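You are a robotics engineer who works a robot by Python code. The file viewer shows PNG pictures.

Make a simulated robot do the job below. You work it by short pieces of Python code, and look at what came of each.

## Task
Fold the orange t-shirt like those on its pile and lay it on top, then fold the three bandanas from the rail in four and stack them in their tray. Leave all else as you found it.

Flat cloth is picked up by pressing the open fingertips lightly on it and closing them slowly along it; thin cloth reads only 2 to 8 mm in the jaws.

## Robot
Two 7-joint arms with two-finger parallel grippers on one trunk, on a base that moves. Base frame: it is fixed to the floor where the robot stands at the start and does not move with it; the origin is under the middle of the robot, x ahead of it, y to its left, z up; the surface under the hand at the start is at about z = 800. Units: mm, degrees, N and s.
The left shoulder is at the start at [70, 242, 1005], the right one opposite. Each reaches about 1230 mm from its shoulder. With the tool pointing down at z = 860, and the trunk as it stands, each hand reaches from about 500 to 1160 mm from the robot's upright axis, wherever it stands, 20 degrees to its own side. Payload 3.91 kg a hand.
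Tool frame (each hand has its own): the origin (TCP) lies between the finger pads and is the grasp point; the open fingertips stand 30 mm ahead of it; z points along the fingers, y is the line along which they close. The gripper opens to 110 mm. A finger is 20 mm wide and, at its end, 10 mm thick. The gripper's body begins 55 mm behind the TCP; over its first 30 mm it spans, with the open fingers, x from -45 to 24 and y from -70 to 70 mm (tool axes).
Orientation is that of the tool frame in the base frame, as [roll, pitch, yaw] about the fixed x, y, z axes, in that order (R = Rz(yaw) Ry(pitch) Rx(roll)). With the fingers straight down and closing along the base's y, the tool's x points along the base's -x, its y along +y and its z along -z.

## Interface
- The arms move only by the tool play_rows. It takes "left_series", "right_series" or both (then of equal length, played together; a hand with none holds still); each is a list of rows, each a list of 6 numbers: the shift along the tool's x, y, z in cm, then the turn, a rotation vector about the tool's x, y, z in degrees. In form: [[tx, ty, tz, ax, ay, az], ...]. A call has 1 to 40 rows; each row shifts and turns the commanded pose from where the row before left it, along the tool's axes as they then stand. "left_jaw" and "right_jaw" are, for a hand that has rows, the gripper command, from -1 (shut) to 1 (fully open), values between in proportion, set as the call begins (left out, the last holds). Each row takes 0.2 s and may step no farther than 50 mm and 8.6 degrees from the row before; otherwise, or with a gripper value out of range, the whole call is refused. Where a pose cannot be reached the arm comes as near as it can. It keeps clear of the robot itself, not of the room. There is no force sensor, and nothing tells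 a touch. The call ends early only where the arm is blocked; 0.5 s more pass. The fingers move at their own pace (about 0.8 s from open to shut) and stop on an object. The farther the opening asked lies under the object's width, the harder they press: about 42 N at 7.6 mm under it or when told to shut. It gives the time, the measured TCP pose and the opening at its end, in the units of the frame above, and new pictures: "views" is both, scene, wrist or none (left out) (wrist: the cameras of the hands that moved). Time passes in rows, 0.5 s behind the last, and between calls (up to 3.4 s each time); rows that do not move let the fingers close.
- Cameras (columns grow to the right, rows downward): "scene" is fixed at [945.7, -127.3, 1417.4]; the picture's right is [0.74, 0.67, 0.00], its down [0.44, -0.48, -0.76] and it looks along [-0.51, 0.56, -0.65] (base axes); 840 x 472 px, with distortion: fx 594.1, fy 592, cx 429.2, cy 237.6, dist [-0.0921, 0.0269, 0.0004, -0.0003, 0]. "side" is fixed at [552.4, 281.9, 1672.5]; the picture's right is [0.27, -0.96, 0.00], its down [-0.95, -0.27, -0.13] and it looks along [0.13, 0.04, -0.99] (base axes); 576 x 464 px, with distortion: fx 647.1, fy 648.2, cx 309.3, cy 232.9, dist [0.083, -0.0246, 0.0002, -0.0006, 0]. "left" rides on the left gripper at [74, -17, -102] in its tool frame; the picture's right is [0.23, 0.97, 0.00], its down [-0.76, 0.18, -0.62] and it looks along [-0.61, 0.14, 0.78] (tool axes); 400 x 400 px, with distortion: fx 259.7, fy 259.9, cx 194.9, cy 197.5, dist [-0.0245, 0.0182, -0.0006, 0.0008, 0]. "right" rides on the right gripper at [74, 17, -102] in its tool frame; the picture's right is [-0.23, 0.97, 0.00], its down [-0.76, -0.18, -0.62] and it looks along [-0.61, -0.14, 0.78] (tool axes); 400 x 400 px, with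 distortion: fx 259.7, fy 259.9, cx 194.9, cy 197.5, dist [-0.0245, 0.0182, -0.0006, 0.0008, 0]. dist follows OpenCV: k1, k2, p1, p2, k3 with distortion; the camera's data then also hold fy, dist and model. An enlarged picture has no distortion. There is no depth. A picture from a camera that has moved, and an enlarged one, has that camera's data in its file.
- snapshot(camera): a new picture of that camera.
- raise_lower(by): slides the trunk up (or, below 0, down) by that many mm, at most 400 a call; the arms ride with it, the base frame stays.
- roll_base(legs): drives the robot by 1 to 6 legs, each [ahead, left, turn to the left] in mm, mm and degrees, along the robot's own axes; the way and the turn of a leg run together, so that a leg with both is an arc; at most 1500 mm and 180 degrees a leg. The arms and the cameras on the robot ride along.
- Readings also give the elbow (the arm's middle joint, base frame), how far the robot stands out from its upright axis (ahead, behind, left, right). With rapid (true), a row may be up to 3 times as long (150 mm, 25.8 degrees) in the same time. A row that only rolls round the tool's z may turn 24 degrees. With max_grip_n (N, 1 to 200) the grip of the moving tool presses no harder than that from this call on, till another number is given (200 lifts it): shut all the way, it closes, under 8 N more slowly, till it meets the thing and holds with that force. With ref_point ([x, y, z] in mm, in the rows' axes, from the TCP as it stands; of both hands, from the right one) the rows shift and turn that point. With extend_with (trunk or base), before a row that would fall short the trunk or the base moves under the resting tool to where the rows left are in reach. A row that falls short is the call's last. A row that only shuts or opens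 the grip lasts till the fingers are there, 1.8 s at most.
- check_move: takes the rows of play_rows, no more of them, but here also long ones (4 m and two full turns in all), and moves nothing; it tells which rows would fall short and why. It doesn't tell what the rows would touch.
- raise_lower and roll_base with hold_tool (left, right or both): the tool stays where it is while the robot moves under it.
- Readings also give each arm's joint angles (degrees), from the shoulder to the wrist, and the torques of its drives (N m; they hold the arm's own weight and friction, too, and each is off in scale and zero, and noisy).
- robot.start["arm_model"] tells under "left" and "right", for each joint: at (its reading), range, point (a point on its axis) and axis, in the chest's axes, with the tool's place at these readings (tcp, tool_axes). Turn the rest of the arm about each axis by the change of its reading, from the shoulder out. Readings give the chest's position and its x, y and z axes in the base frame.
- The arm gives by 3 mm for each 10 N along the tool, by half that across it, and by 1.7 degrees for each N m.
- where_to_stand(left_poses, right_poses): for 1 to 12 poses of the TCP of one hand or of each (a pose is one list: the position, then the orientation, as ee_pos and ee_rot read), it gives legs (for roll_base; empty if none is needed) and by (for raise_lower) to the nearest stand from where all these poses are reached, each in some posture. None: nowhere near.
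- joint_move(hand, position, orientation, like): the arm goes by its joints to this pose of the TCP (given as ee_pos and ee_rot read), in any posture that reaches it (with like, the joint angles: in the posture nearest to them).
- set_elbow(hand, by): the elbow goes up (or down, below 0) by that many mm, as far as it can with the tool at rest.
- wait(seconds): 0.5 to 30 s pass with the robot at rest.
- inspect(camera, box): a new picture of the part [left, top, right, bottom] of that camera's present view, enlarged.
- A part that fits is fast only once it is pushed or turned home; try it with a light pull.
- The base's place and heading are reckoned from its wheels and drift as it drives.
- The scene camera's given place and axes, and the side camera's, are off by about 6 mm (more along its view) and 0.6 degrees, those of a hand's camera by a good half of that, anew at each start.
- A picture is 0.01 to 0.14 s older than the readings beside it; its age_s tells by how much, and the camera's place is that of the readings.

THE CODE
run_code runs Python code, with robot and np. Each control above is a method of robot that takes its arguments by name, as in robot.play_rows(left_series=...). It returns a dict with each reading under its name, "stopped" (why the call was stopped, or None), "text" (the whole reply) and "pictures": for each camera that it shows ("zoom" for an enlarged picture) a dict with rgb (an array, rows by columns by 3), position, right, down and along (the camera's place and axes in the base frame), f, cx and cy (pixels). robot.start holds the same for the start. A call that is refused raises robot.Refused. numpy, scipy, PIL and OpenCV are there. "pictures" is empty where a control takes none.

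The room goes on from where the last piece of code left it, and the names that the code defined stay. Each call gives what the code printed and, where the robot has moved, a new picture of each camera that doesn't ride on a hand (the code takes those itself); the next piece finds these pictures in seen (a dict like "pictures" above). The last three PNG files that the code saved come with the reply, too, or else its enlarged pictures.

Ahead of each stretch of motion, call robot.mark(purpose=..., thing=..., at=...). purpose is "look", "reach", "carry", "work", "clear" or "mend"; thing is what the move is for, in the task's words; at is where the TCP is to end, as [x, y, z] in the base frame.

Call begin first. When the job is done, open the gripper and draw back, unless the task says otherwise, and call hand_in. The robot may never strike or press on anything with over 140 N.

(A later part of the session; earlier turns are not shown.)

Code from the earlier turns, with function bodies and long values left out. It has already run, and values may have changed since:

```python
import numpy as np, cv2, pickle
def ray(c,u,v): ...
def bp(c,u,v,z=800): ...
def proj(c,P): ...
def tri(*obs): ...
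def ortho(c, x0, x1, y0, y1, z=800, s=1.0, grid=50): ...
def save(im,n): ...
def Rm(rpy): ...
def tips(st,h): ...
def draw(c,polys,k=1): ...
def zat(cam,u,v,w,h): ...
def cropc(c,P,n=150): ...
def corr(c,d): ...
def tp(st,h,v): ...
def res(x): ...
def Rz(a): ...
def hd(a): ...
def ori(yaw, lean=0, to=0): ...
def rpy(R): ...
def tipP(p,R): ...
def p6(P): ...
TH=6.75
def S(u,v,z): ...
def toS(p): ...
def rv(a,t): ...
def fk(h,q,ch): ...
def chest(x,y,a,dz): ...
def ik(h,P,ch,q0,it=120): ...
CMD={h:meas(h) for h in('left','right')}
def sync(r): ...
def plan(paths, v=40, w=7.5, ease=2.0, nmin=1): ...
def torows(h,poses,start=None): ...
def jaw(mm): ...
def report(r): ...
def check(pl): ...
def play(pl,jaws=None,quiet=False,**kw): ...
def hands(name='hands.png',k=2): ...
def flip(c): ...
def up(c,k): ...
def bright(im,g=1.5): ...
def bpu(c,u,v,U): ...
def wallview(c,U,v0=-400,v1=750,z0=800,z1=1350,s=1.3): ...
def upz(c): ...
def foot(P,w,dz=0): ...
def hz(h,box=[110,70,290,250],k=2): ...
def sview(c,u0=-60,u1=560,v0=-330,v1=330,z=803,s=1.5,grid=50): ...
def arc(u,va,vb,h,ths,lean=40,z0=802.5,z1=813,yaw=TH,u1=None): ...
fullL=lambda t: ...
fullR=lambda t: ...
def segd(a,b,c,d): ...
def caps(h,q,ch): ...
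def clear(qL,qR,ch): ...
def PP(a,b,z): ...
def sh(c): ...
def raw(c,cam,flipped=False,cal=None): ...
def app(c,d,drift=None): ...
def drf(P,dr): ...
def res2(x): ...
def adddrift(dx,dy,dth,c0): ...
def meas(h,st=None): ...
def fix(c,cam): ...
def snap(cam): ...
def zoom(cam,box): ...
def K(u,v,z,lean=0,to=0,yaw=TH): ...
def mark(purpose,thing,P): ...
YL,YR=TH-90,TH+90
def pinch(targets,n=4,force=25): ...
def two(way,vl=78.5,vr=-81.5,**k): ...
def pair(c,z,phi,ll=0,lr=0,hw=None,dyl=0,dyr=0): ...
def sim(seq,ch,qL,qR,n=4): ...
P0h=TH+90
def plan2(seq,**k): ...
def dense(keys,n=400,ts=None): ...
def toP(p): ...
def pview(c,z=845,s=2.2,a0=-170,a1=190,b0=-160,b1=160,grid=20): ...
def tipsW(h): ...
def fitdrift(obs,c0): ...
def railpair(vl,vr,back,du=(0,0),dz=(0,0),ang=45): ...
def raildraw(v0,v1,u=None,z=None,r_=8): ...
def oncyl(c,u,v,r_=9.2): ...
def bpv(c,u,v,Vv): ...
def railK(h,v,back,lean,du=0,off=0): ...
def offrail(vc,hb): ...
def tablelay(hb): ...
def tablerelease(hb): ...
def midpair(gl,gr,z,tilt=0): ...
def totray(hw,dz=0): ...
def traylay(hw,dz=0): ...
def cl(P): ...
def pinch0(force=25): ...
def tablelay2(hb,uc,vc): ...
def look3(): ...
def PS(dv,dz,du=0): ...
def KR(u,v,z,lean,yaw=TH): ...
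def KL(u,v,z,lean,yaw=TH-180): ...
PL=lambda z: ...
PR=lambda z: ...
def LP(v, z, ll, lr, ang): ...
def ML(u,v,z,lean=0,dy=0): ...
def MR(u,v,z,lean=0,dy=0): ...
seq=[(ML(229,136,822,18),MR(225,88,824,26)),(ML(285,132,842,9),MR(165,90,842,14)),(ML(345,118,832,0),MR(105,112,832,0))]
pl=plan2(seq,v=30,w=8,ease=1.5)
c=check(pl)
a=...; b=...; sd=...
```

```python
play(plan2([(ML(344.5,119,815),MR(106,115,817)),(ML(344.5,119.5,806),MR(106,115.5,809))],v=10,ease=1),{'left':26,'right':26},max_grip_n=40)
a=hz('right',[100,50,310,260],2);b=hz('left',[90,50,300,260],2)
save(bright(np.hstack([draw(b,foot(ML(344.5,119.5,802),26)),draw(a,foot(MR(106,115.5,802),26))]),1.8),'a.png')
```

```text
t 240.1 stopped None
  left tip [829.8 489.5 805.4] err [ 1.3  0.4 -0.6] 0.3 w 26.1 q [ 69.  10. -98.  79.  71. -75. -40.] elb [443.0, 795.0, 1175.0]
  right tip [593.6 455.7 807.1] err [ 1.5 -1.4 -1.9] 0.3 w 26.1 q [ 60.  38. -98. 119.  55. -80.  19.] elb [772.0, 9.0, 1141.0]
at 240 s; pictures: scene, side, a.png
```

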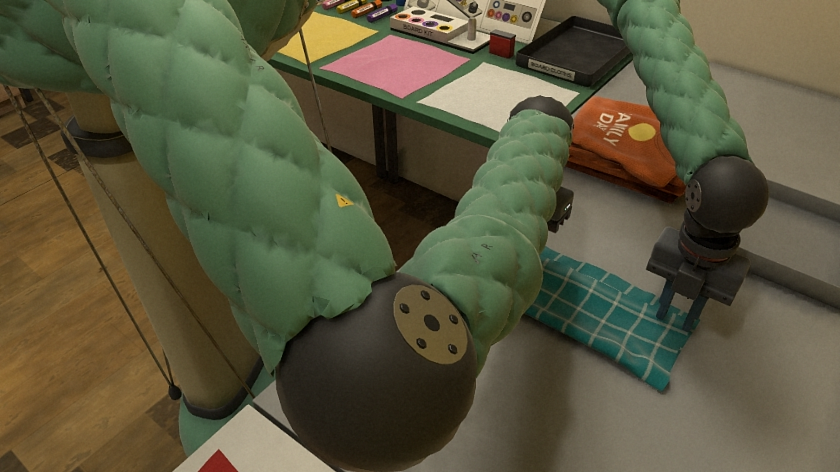

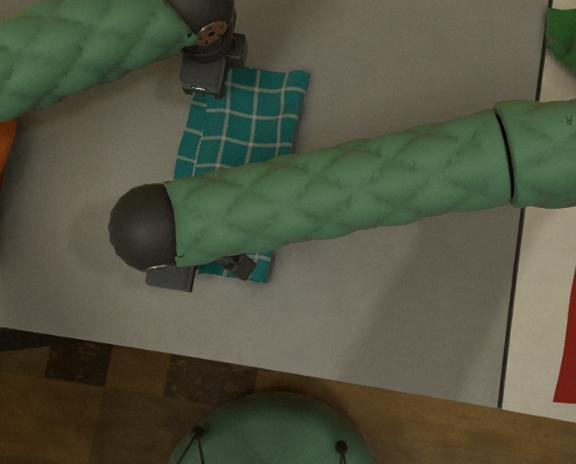

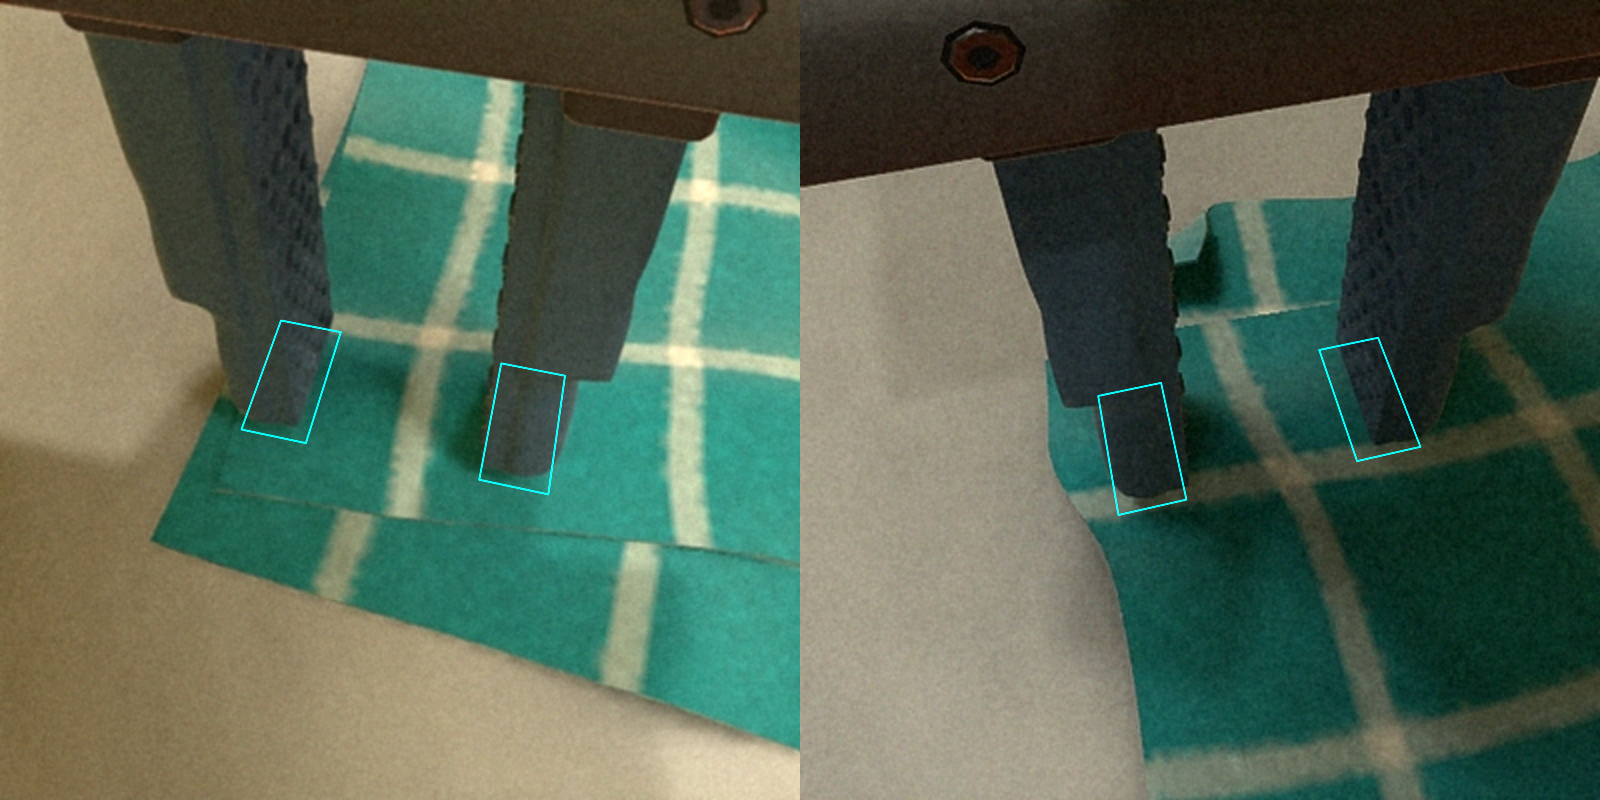

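```python
play(plan2([(ML(344.5,119.5,801.3),MR(106,115.5,802.8))],v=4,ease=.5),quiet=True)
pinch({'left':ML(334.5,119.5,801.1),'right':MR(116,115.5,802.4)},n=4)
a=hz('right',[100,50,310,260],2);b=hz('left',[90,50,300,260],2)
save(bright(np.hstack([b['rgb'],a['rgb']]),1.8),'a.png')
```

```text
t 242.5 stopped None
  left tip [819.7 487.6 801.6] err [ 0.9 -0.5  0.5] 0.4 w 2.0 q [ 69.  10. -99.  80.  70. -74. -38.] elb [440.0, 799.0, 1176.0]
  right tip [602.9 457.3 802. ] err [ 0.7 -0.9 -0.4] 0.2 w 0.0 q [ 60.  38. -98. 118.  56. -79.  18.] elb [771.0, 9.0, 1142.0]
t 243.2 stopped None
  left tip [820.2 487.7 801.5] err [ 1.5 -0.4  0.4] 0.4 w 2.0 q [ 69.  10. -99.  80.  71. -74. -38.] elb [440.1, 798.0, 1176.0]
  right tip [602.8 457.2 802. ] err [ 0.7 -1.1 -0.4] 0.2 w 0.0 q [ 60.  38. -97. 118.  56. -79.  17.] elb [771.0, 8.0, 1142.0]
at 243 s; pictures: scene, side, a.png
```

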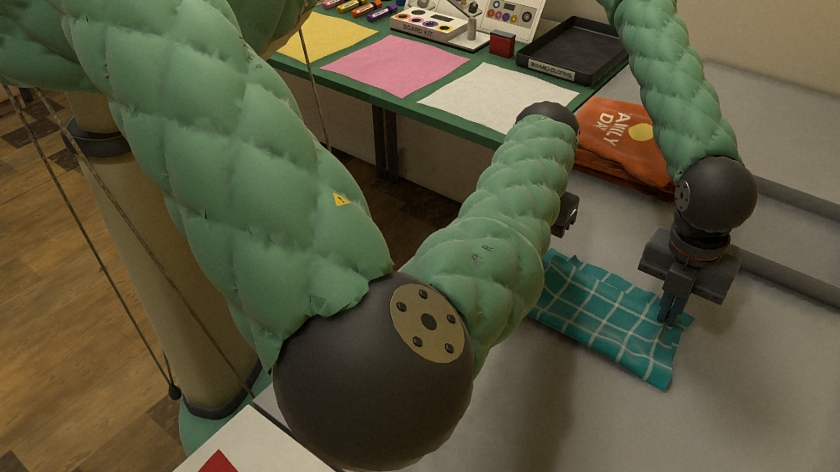

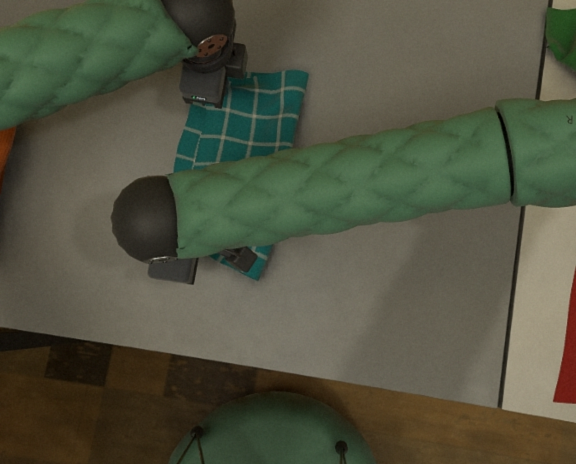

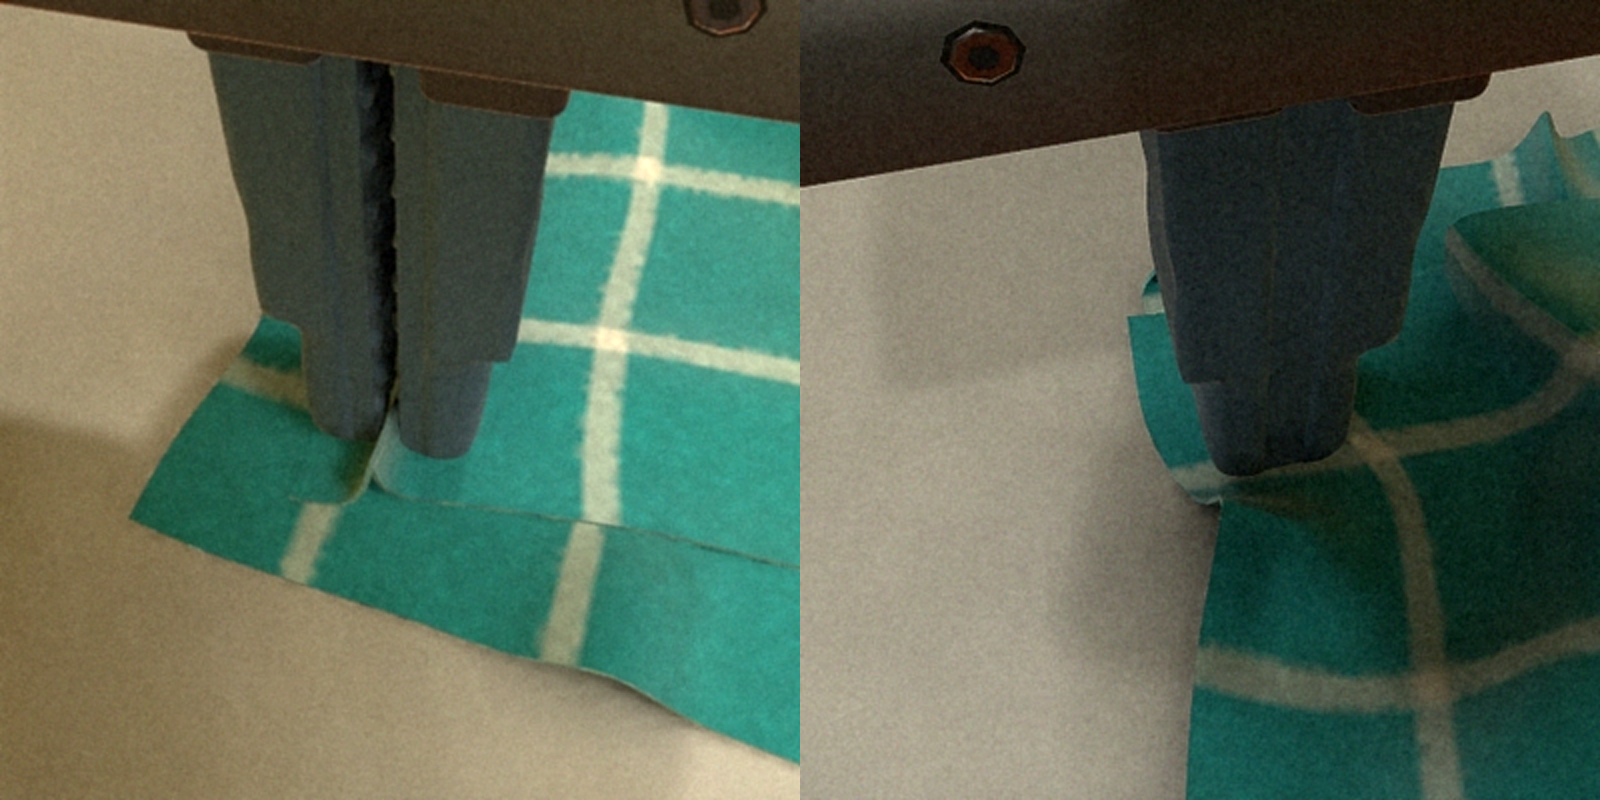

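```python
play(plan({'right':[MR(94,115.5,802.4)]},v=7,ease=1),quiet=True)
play(plan({'right':[MR(94,115,812),MR(96,112,822,0,-30),MR(97,108,820,0,-90)]},v=12,w=16,ease=1) if False else plan({'right':[MR(94,115,814),MR(96,112,824,0,-30),MR(97,108,820,0,-90)]},v=15,w=8.4,ease=1),{'right':26},max_grip_n=40)
a=hz('right',[100,30,350,280],2.5)
save(bright(draw(a,foot(KR(97,108,803,0),26)),1.9),'a.png')
sd=zoom('side',[150,40,370,310]);save(bright(sview(sd,50,400,-70,170,802,3,20),1.6),'b.png')
```

```text
t 247.4 stopped None
  left tip [820.3 487.8 801.5] err [ 1.6 -0.3  0.4] 0.4 w 2.0 q [ 69.  10. -99.  80.  71. -74. -38.] elb [440.0, 799.0, 1175.0]
  right tip [585.3 446.8 818.5] err [ 1.2 -1.8 -1.5] 0.4 w 26.1 q [ 45.  38. -81. 121.  50. -90. 102.] elb [718.0, -29.0, 1063.0]
at 247 s; pictures: scene, side, a.png, b.png
```

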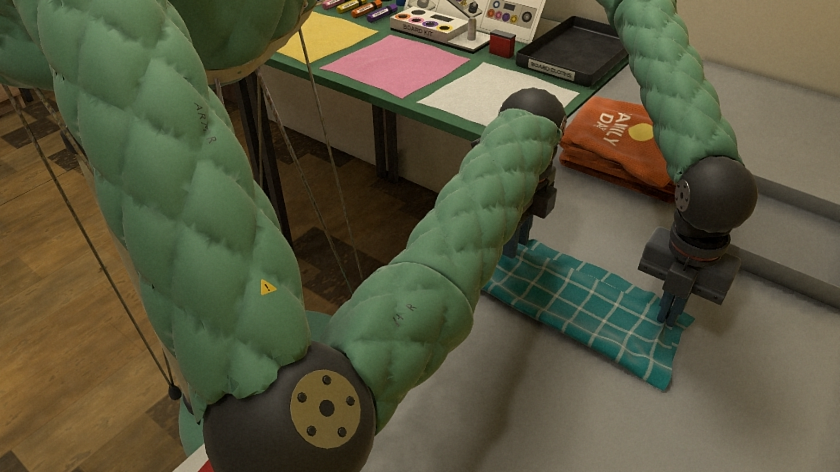

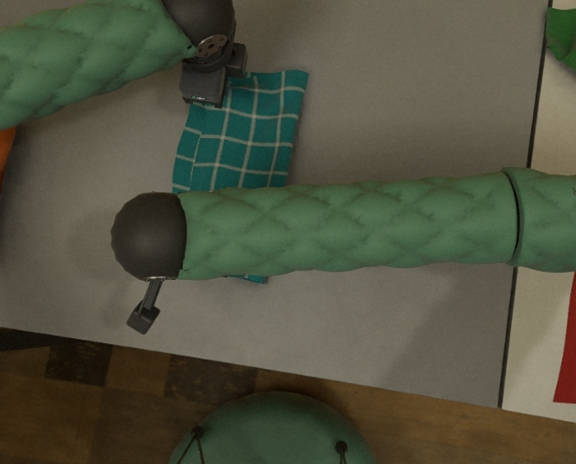

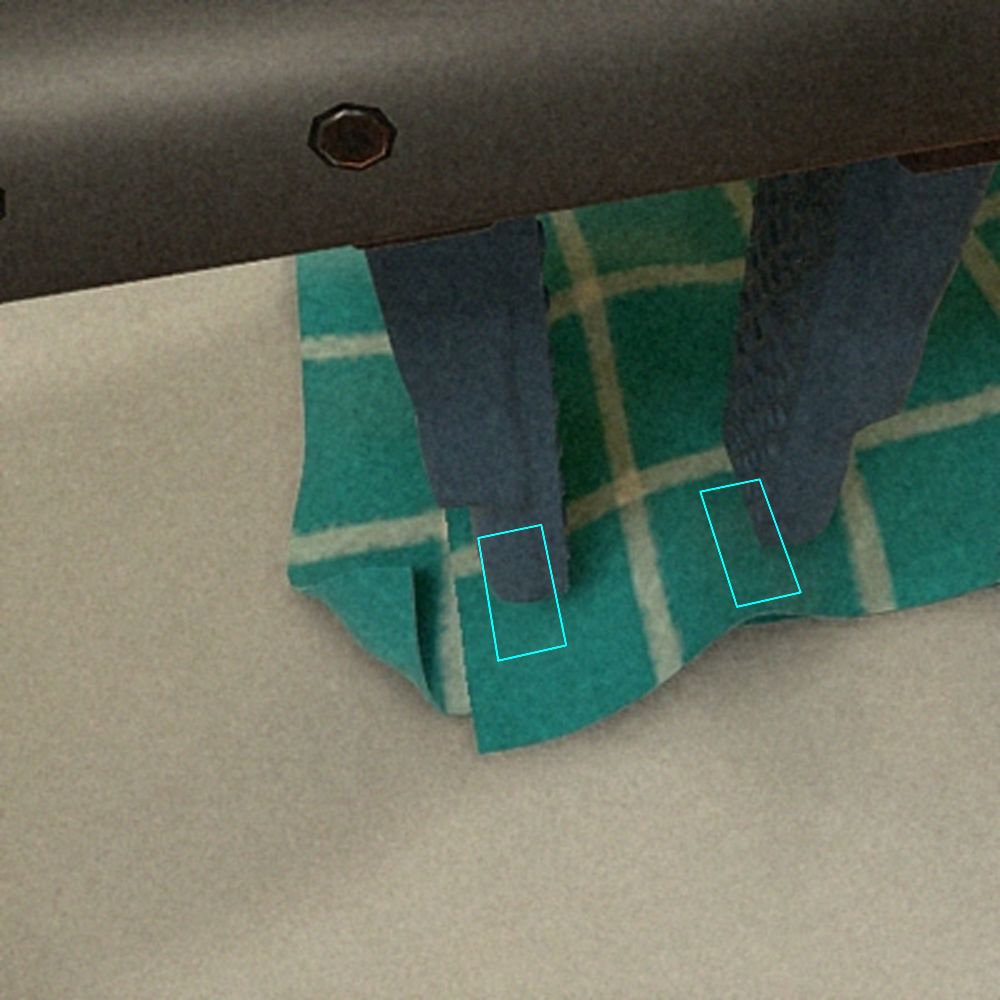

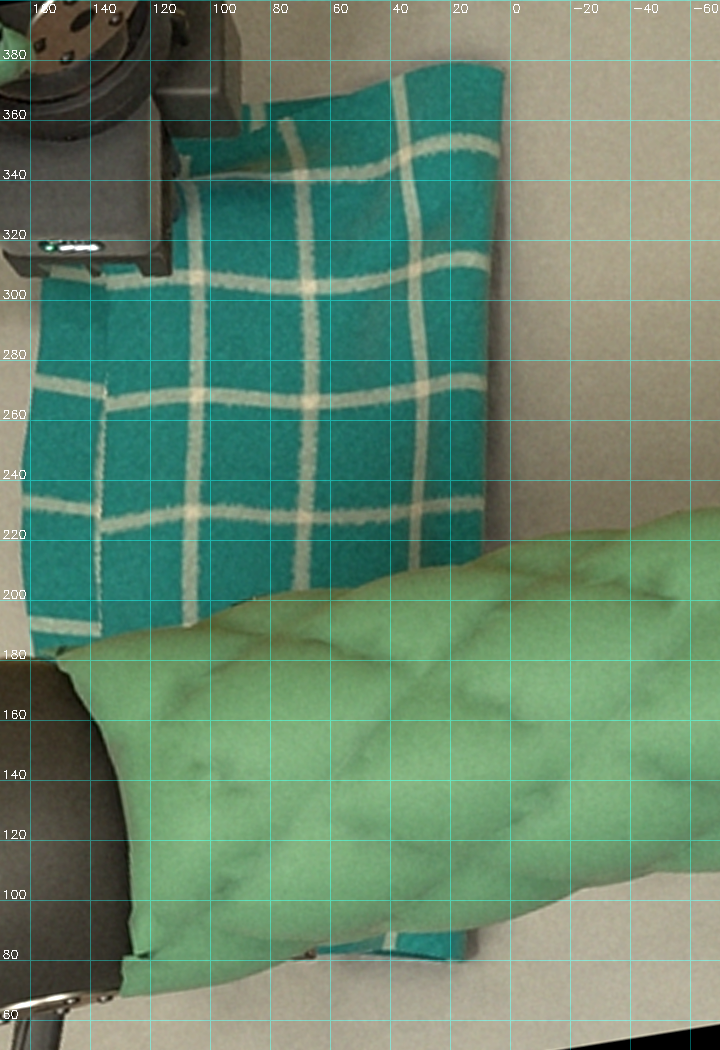

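```python
play(plan({'right':[KR(96,110,810,0),KR(96,110,802.5,0)]},v=8,ease=1),quiet=True)
pinch({'right':KR(96,110,802.0,0)},n=3)
a=hz('right',[100,50,310,260],2.5)
save(bright(a['rgb'],1.9),'a.png')
```

```text
t 251.2 stopped None
  left tip [820.3 487.8 801.5] err [ 1.6 -0.3  0.4] 0.4 w 2.0 q [ 69.  10. -99.  80.  71. -74. -38.] elb [440.0, 798.0, 1175.0]
  right tip [583.9 449.2 802. ] err [ 1.  -1.3 -0. ] 0.4 w 1.6 q [ 45.  38. -82. 120.  49. -89. 102.] elb [717.0, -26.0, 1059.0]
t 251.7 stopped None
  left tip [820.2 487.8 801.5] err [ 1.5 -0.3  0.4] 0.4 w 2.0 q [ 69.  10. -99.  80.  71. -74. -38.] elb [440.0, 798.0, 1175.0]
  right tip [584.  449.3 802. ] err [ 0.9 -1.1 -0. ] 0.4 w 1.6 q [ 45.  38. -82. 120.  49. -89. 102.] elb [717.0, -25.0, 1059.0]
at 252 s; pictures: scene, side, a.png
```

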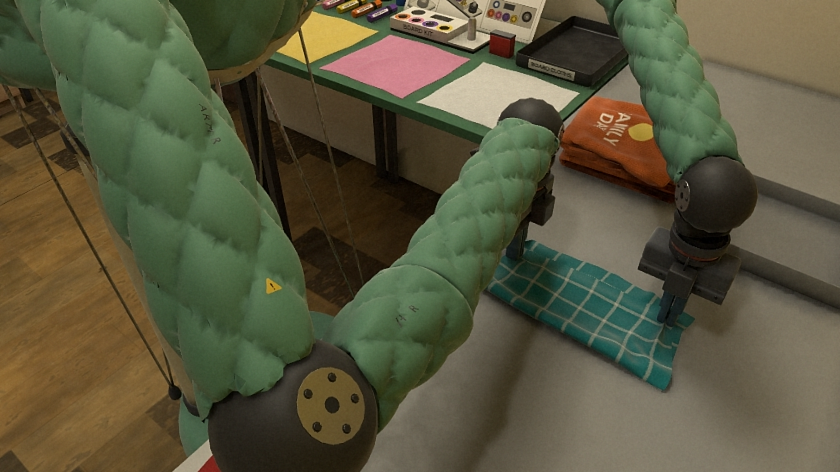

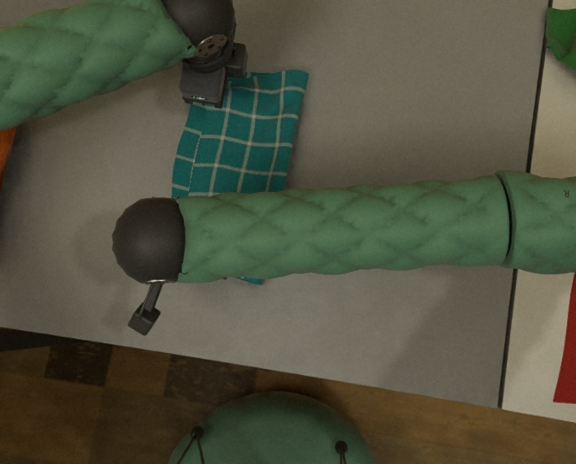

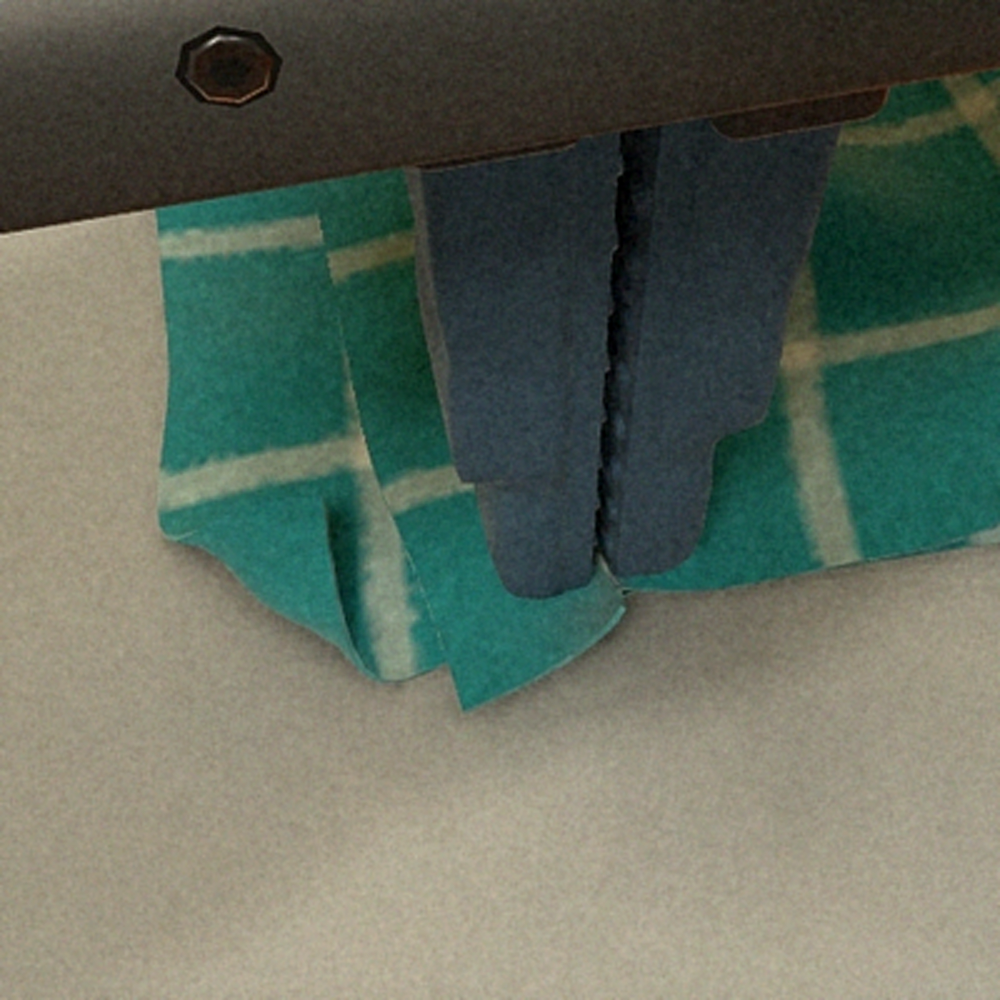

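```python
for q in [(162,490),(160,240),(465,710),(385,680)]: print(toS(bp(a,*q,802)).round(1))
seq=[(ML(334.5,113,835),KR(96,105,835,0)),(ML(334.5,92,882),KR(97,92,874,0)),(ML(334.5,113,858),KR(97,116,852,0)),(ML(334.5,127,826),KR(97,130,824,0))]
pl=plan2(seq,v=22,ease=1.5)
mark('work','teal bandana',seq[-1][0])
play(pl)
a=hz('right',[120,40,340,260],2);b=hz('left',[90,50,310,270],2)
save(bright(np.hstack([b['rgb'],a['rgb']]),1.8),'a.png')
sd=zoom('side',[140,40,360,310]);save(bright(sview(sd,50,400,-40,200,802,3,20),1.6),'b.png')
z1=up(zoom('scene',[460,220,720,400]),1.6);save(bright(z1['rgb'],1.8),'c.png')
```

```text
[110.9 157.5 802. ]
[151.9 156.4 802. ]
[ 76.2 126.8 802. ]
[ 81.4 134.7 802. ]
t 254.1 stopped None
  left tip [819.1 495.  825. ] err [ 1.3 -0.6 -1. ] 0.4 w 2.0 q [ 70.  12. -98.  82.  71. -76. -38.] elb [437.0, 810.0, 1187.0]
  right tip [582.9 469.1 821.9] err [ 1.2 -1.3 -2.1] 0.3 w 1.6 q [ 46.  36. -81. 120.  50. -91. 103.] elb [722.0, -4.0, 1059.0]
at 254 s; pictures: scene, side, a.png, b.png, c.png
```

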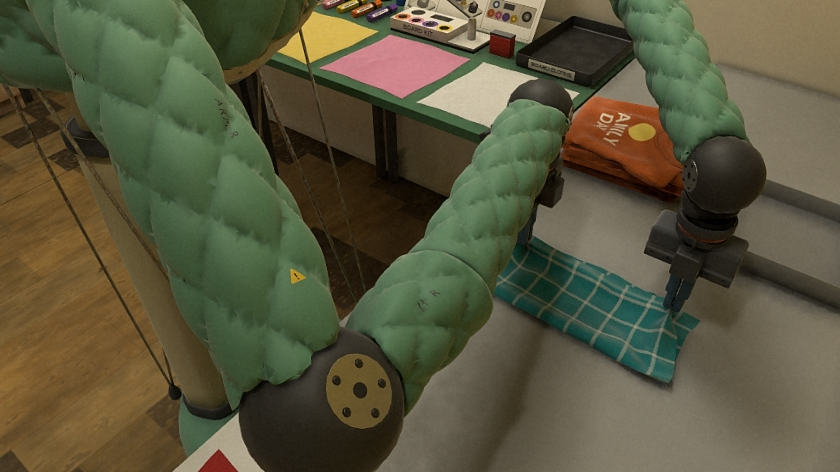

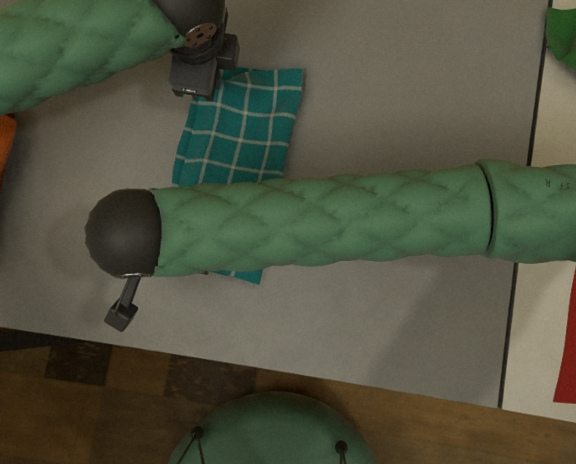

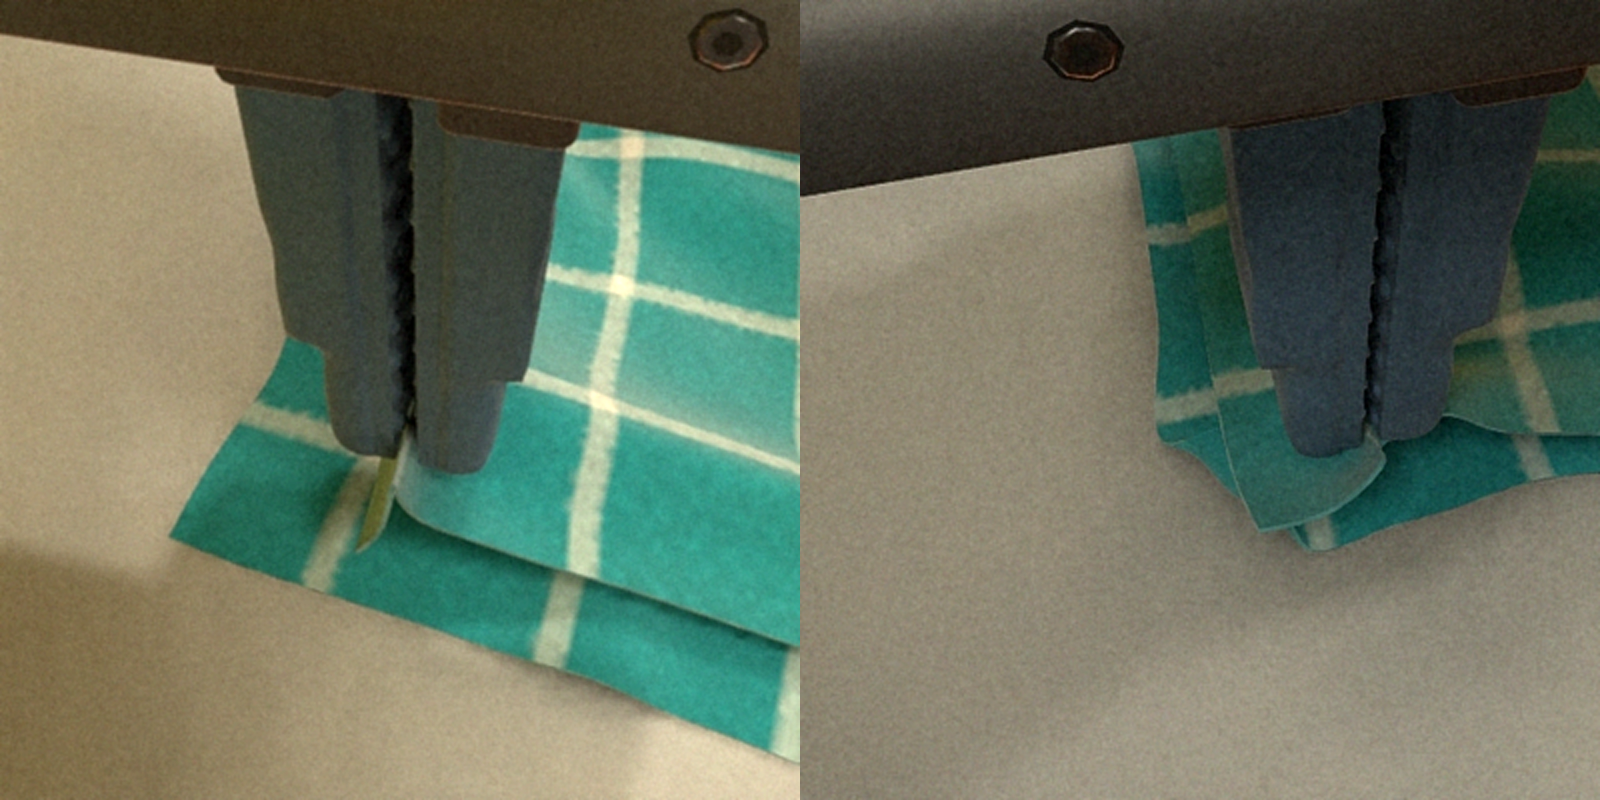

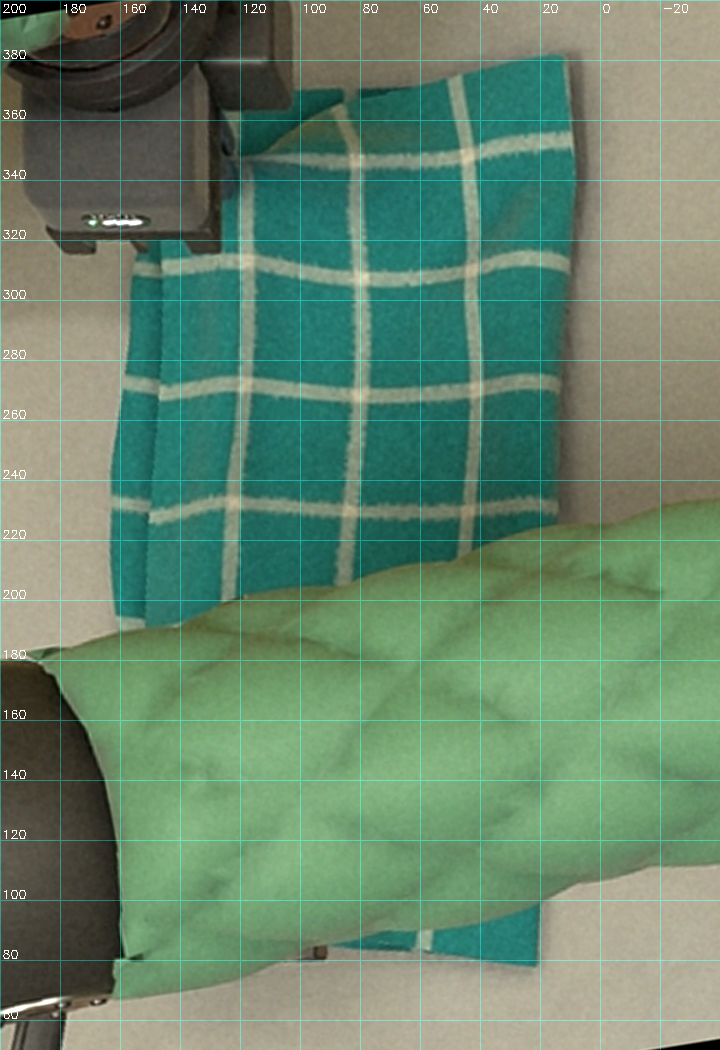

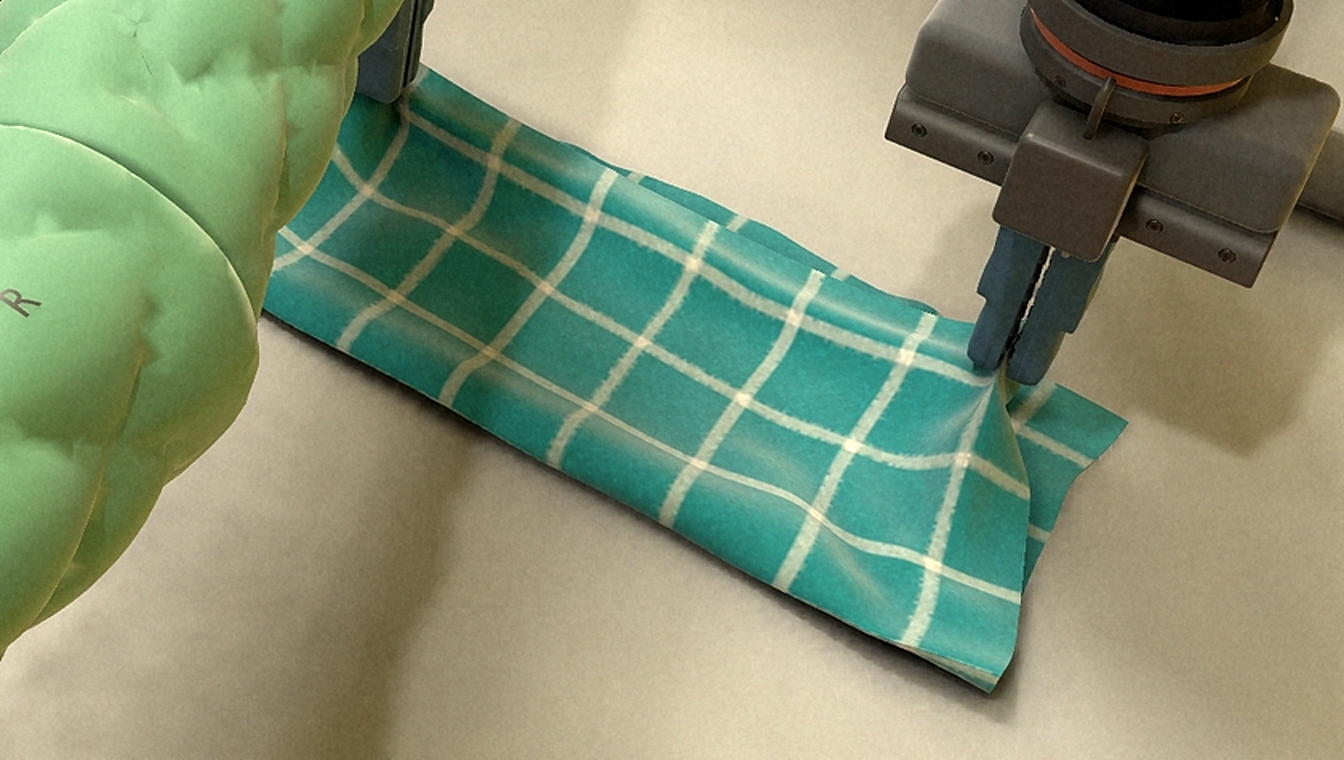

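```python
play(plan2([(ML(334,129,817),KR(97,132,817,0)),(ML(326,131,807),KR(97,133,810,0)),(ML(335,131.5,805.5),KR(97,134,807.5,0))],v=8,ease=1),quiet=True)
seq=[(CMD['left'],CMD['right'])]*2
pl0={'left':[a for a,b in seq],'right':[b for a,b in seq]}
fin=(ML(229,150,850),MR(229,35,850))
pl1=plan2([(ML(337,132,828),KR(96,134,830,0)),(ML(320,150,858),KR(110,95,858,0,TH+30)),(ML(270,160,860),KR(175,45,860,0,TH+70)),fin],v=35,w=8.3,ease=1)
pl={h:pl0[h]+pl1[h] for h in pl0}
c=check(pl)
if 'every row' in c['text']:
    mark('clear','teal bandana',pl['left'][-1])
    play(pl,{'left':38,'right':34},max_grip_n=40)
    a=hz('right',[20,0,380,300],2);b=hz('left',[20,0,380,300],2)
    save(bright(np.hstack([b['rgb'],a['rgb']]),1.8),'a.png')
    sd=zoom('side',[140,40,360,310]);save(bright(sview(sd,50,400,-40,200,802,3,20),1.6),'b.png')
    z1=up(zoom('scene',[460,220,720,400]),1.6);save(bright(z1['rgb'],1.8),'c.png')
```

```text
15 rows: every row is in reach
t 259.4 stopped None
  left tip [711.3 505.3 849.9] err [ 0.8 -0.5 -0.1] 0.2 w 37.8 q [  71.   21. -100.  100.   68.  -77.  -29.] elb [378.0, 877.0, 1197.0]
  right tip [725.3 390.8 848.2] err [ 1.6 -0.8 -1.8] 0.4 w 34.3 q [ 62.  49. -92. 116.  63. -78.   3.] elb [772.0, -86.0, 1194.1]
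at 259 s; pictures: scene, side, a.png, b.png, c.png
```

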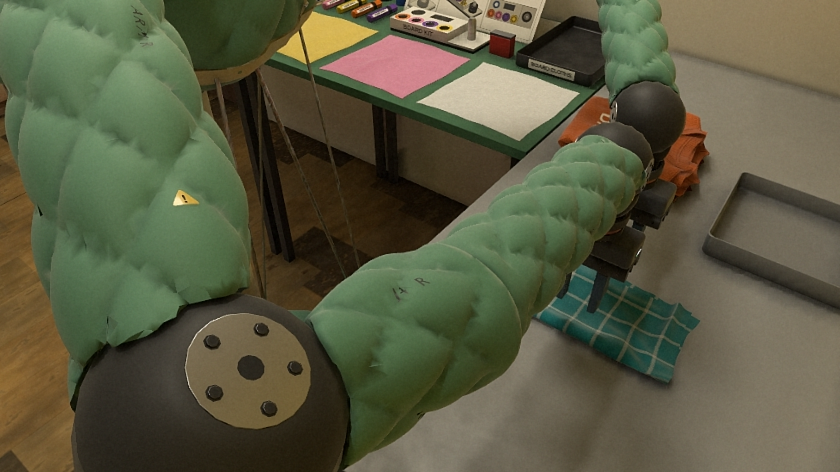

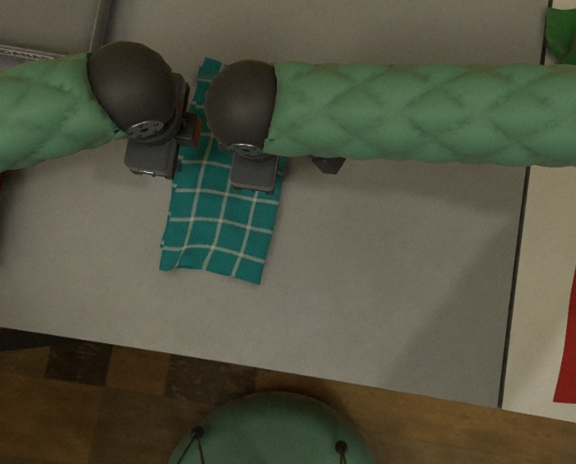

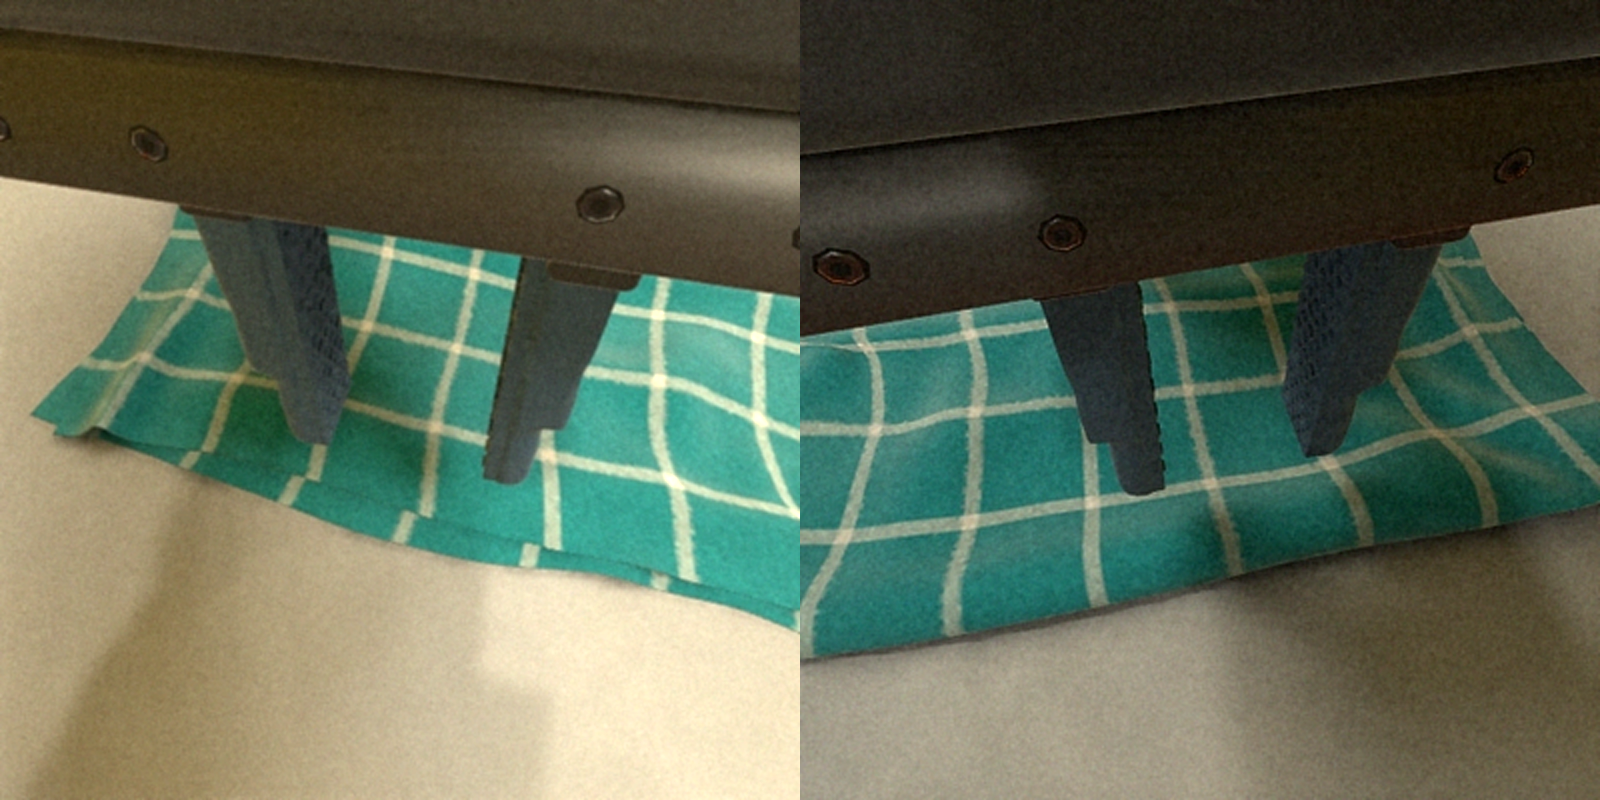

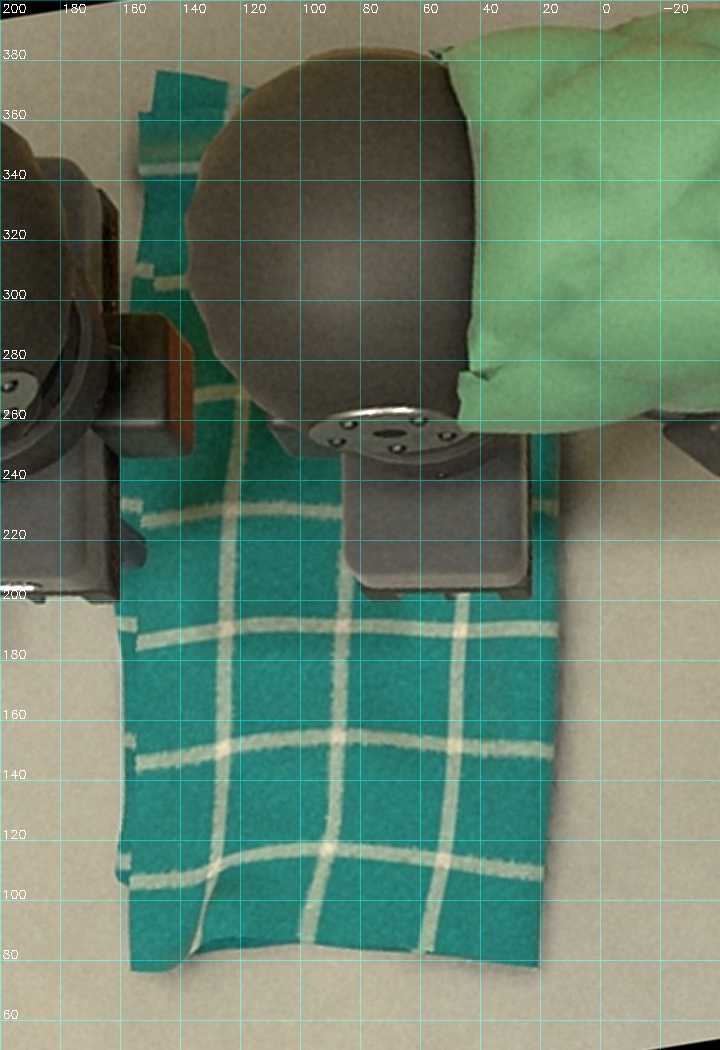

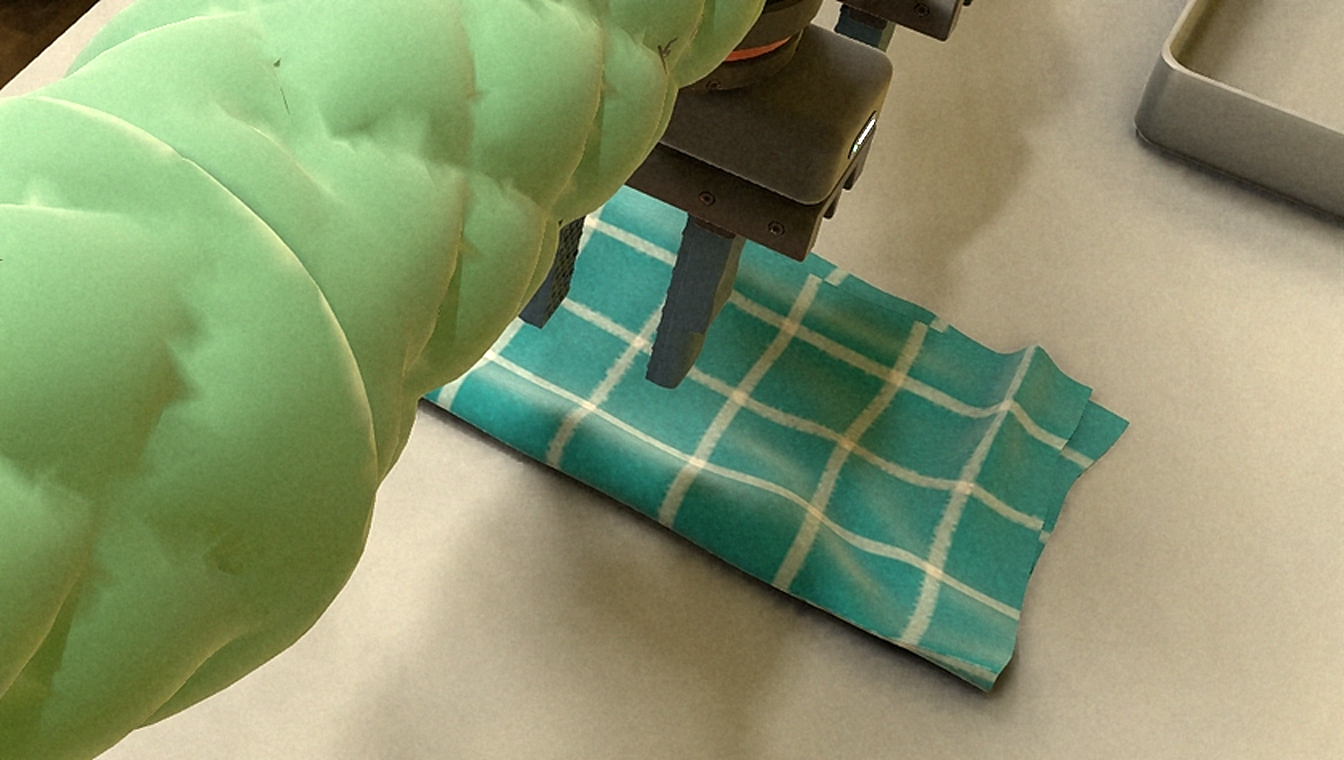

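```python
GL=(228.3,153.0);GR=(229.2,39)
mark('reach','teal bandana',ML(*GL,800,8))
play(plan2([(ML(*GL,815,7),MR(*GR,817,2)),(ML(*GL,803.5,8),MR(*GR,805.5,2))],v=15,ease=1.5),{'left':40,'right':34})
a=hz('right',[100,60,290,250],2);b=hz('left',[110,60,300,250],2)
save(bright(np.hstack([draw(b,cl(CMD['left'])),draw(a,cl(CMD['right']))]),1.8),'a.png')
```

```text
t 260.9 stopped None
  left tip [710.3 508.2 803.1] err [ 0.8 -0.6 -0.4] 0.4 w 40.2 q [ 67.  23. -99.  98.  69. -69. -35.] elb [352.0, 882.0, 1164.0]
  right tip [724.9 394.6 803.7] err [ 1.3 -1.  -1.8] 0.3 w 34.3 q [ 59.  48. -92. 113.  60. -74.   2.] elb [764.0, -84.0, 1173.0]
at 261 s; pictures: scene, side, a.png
```

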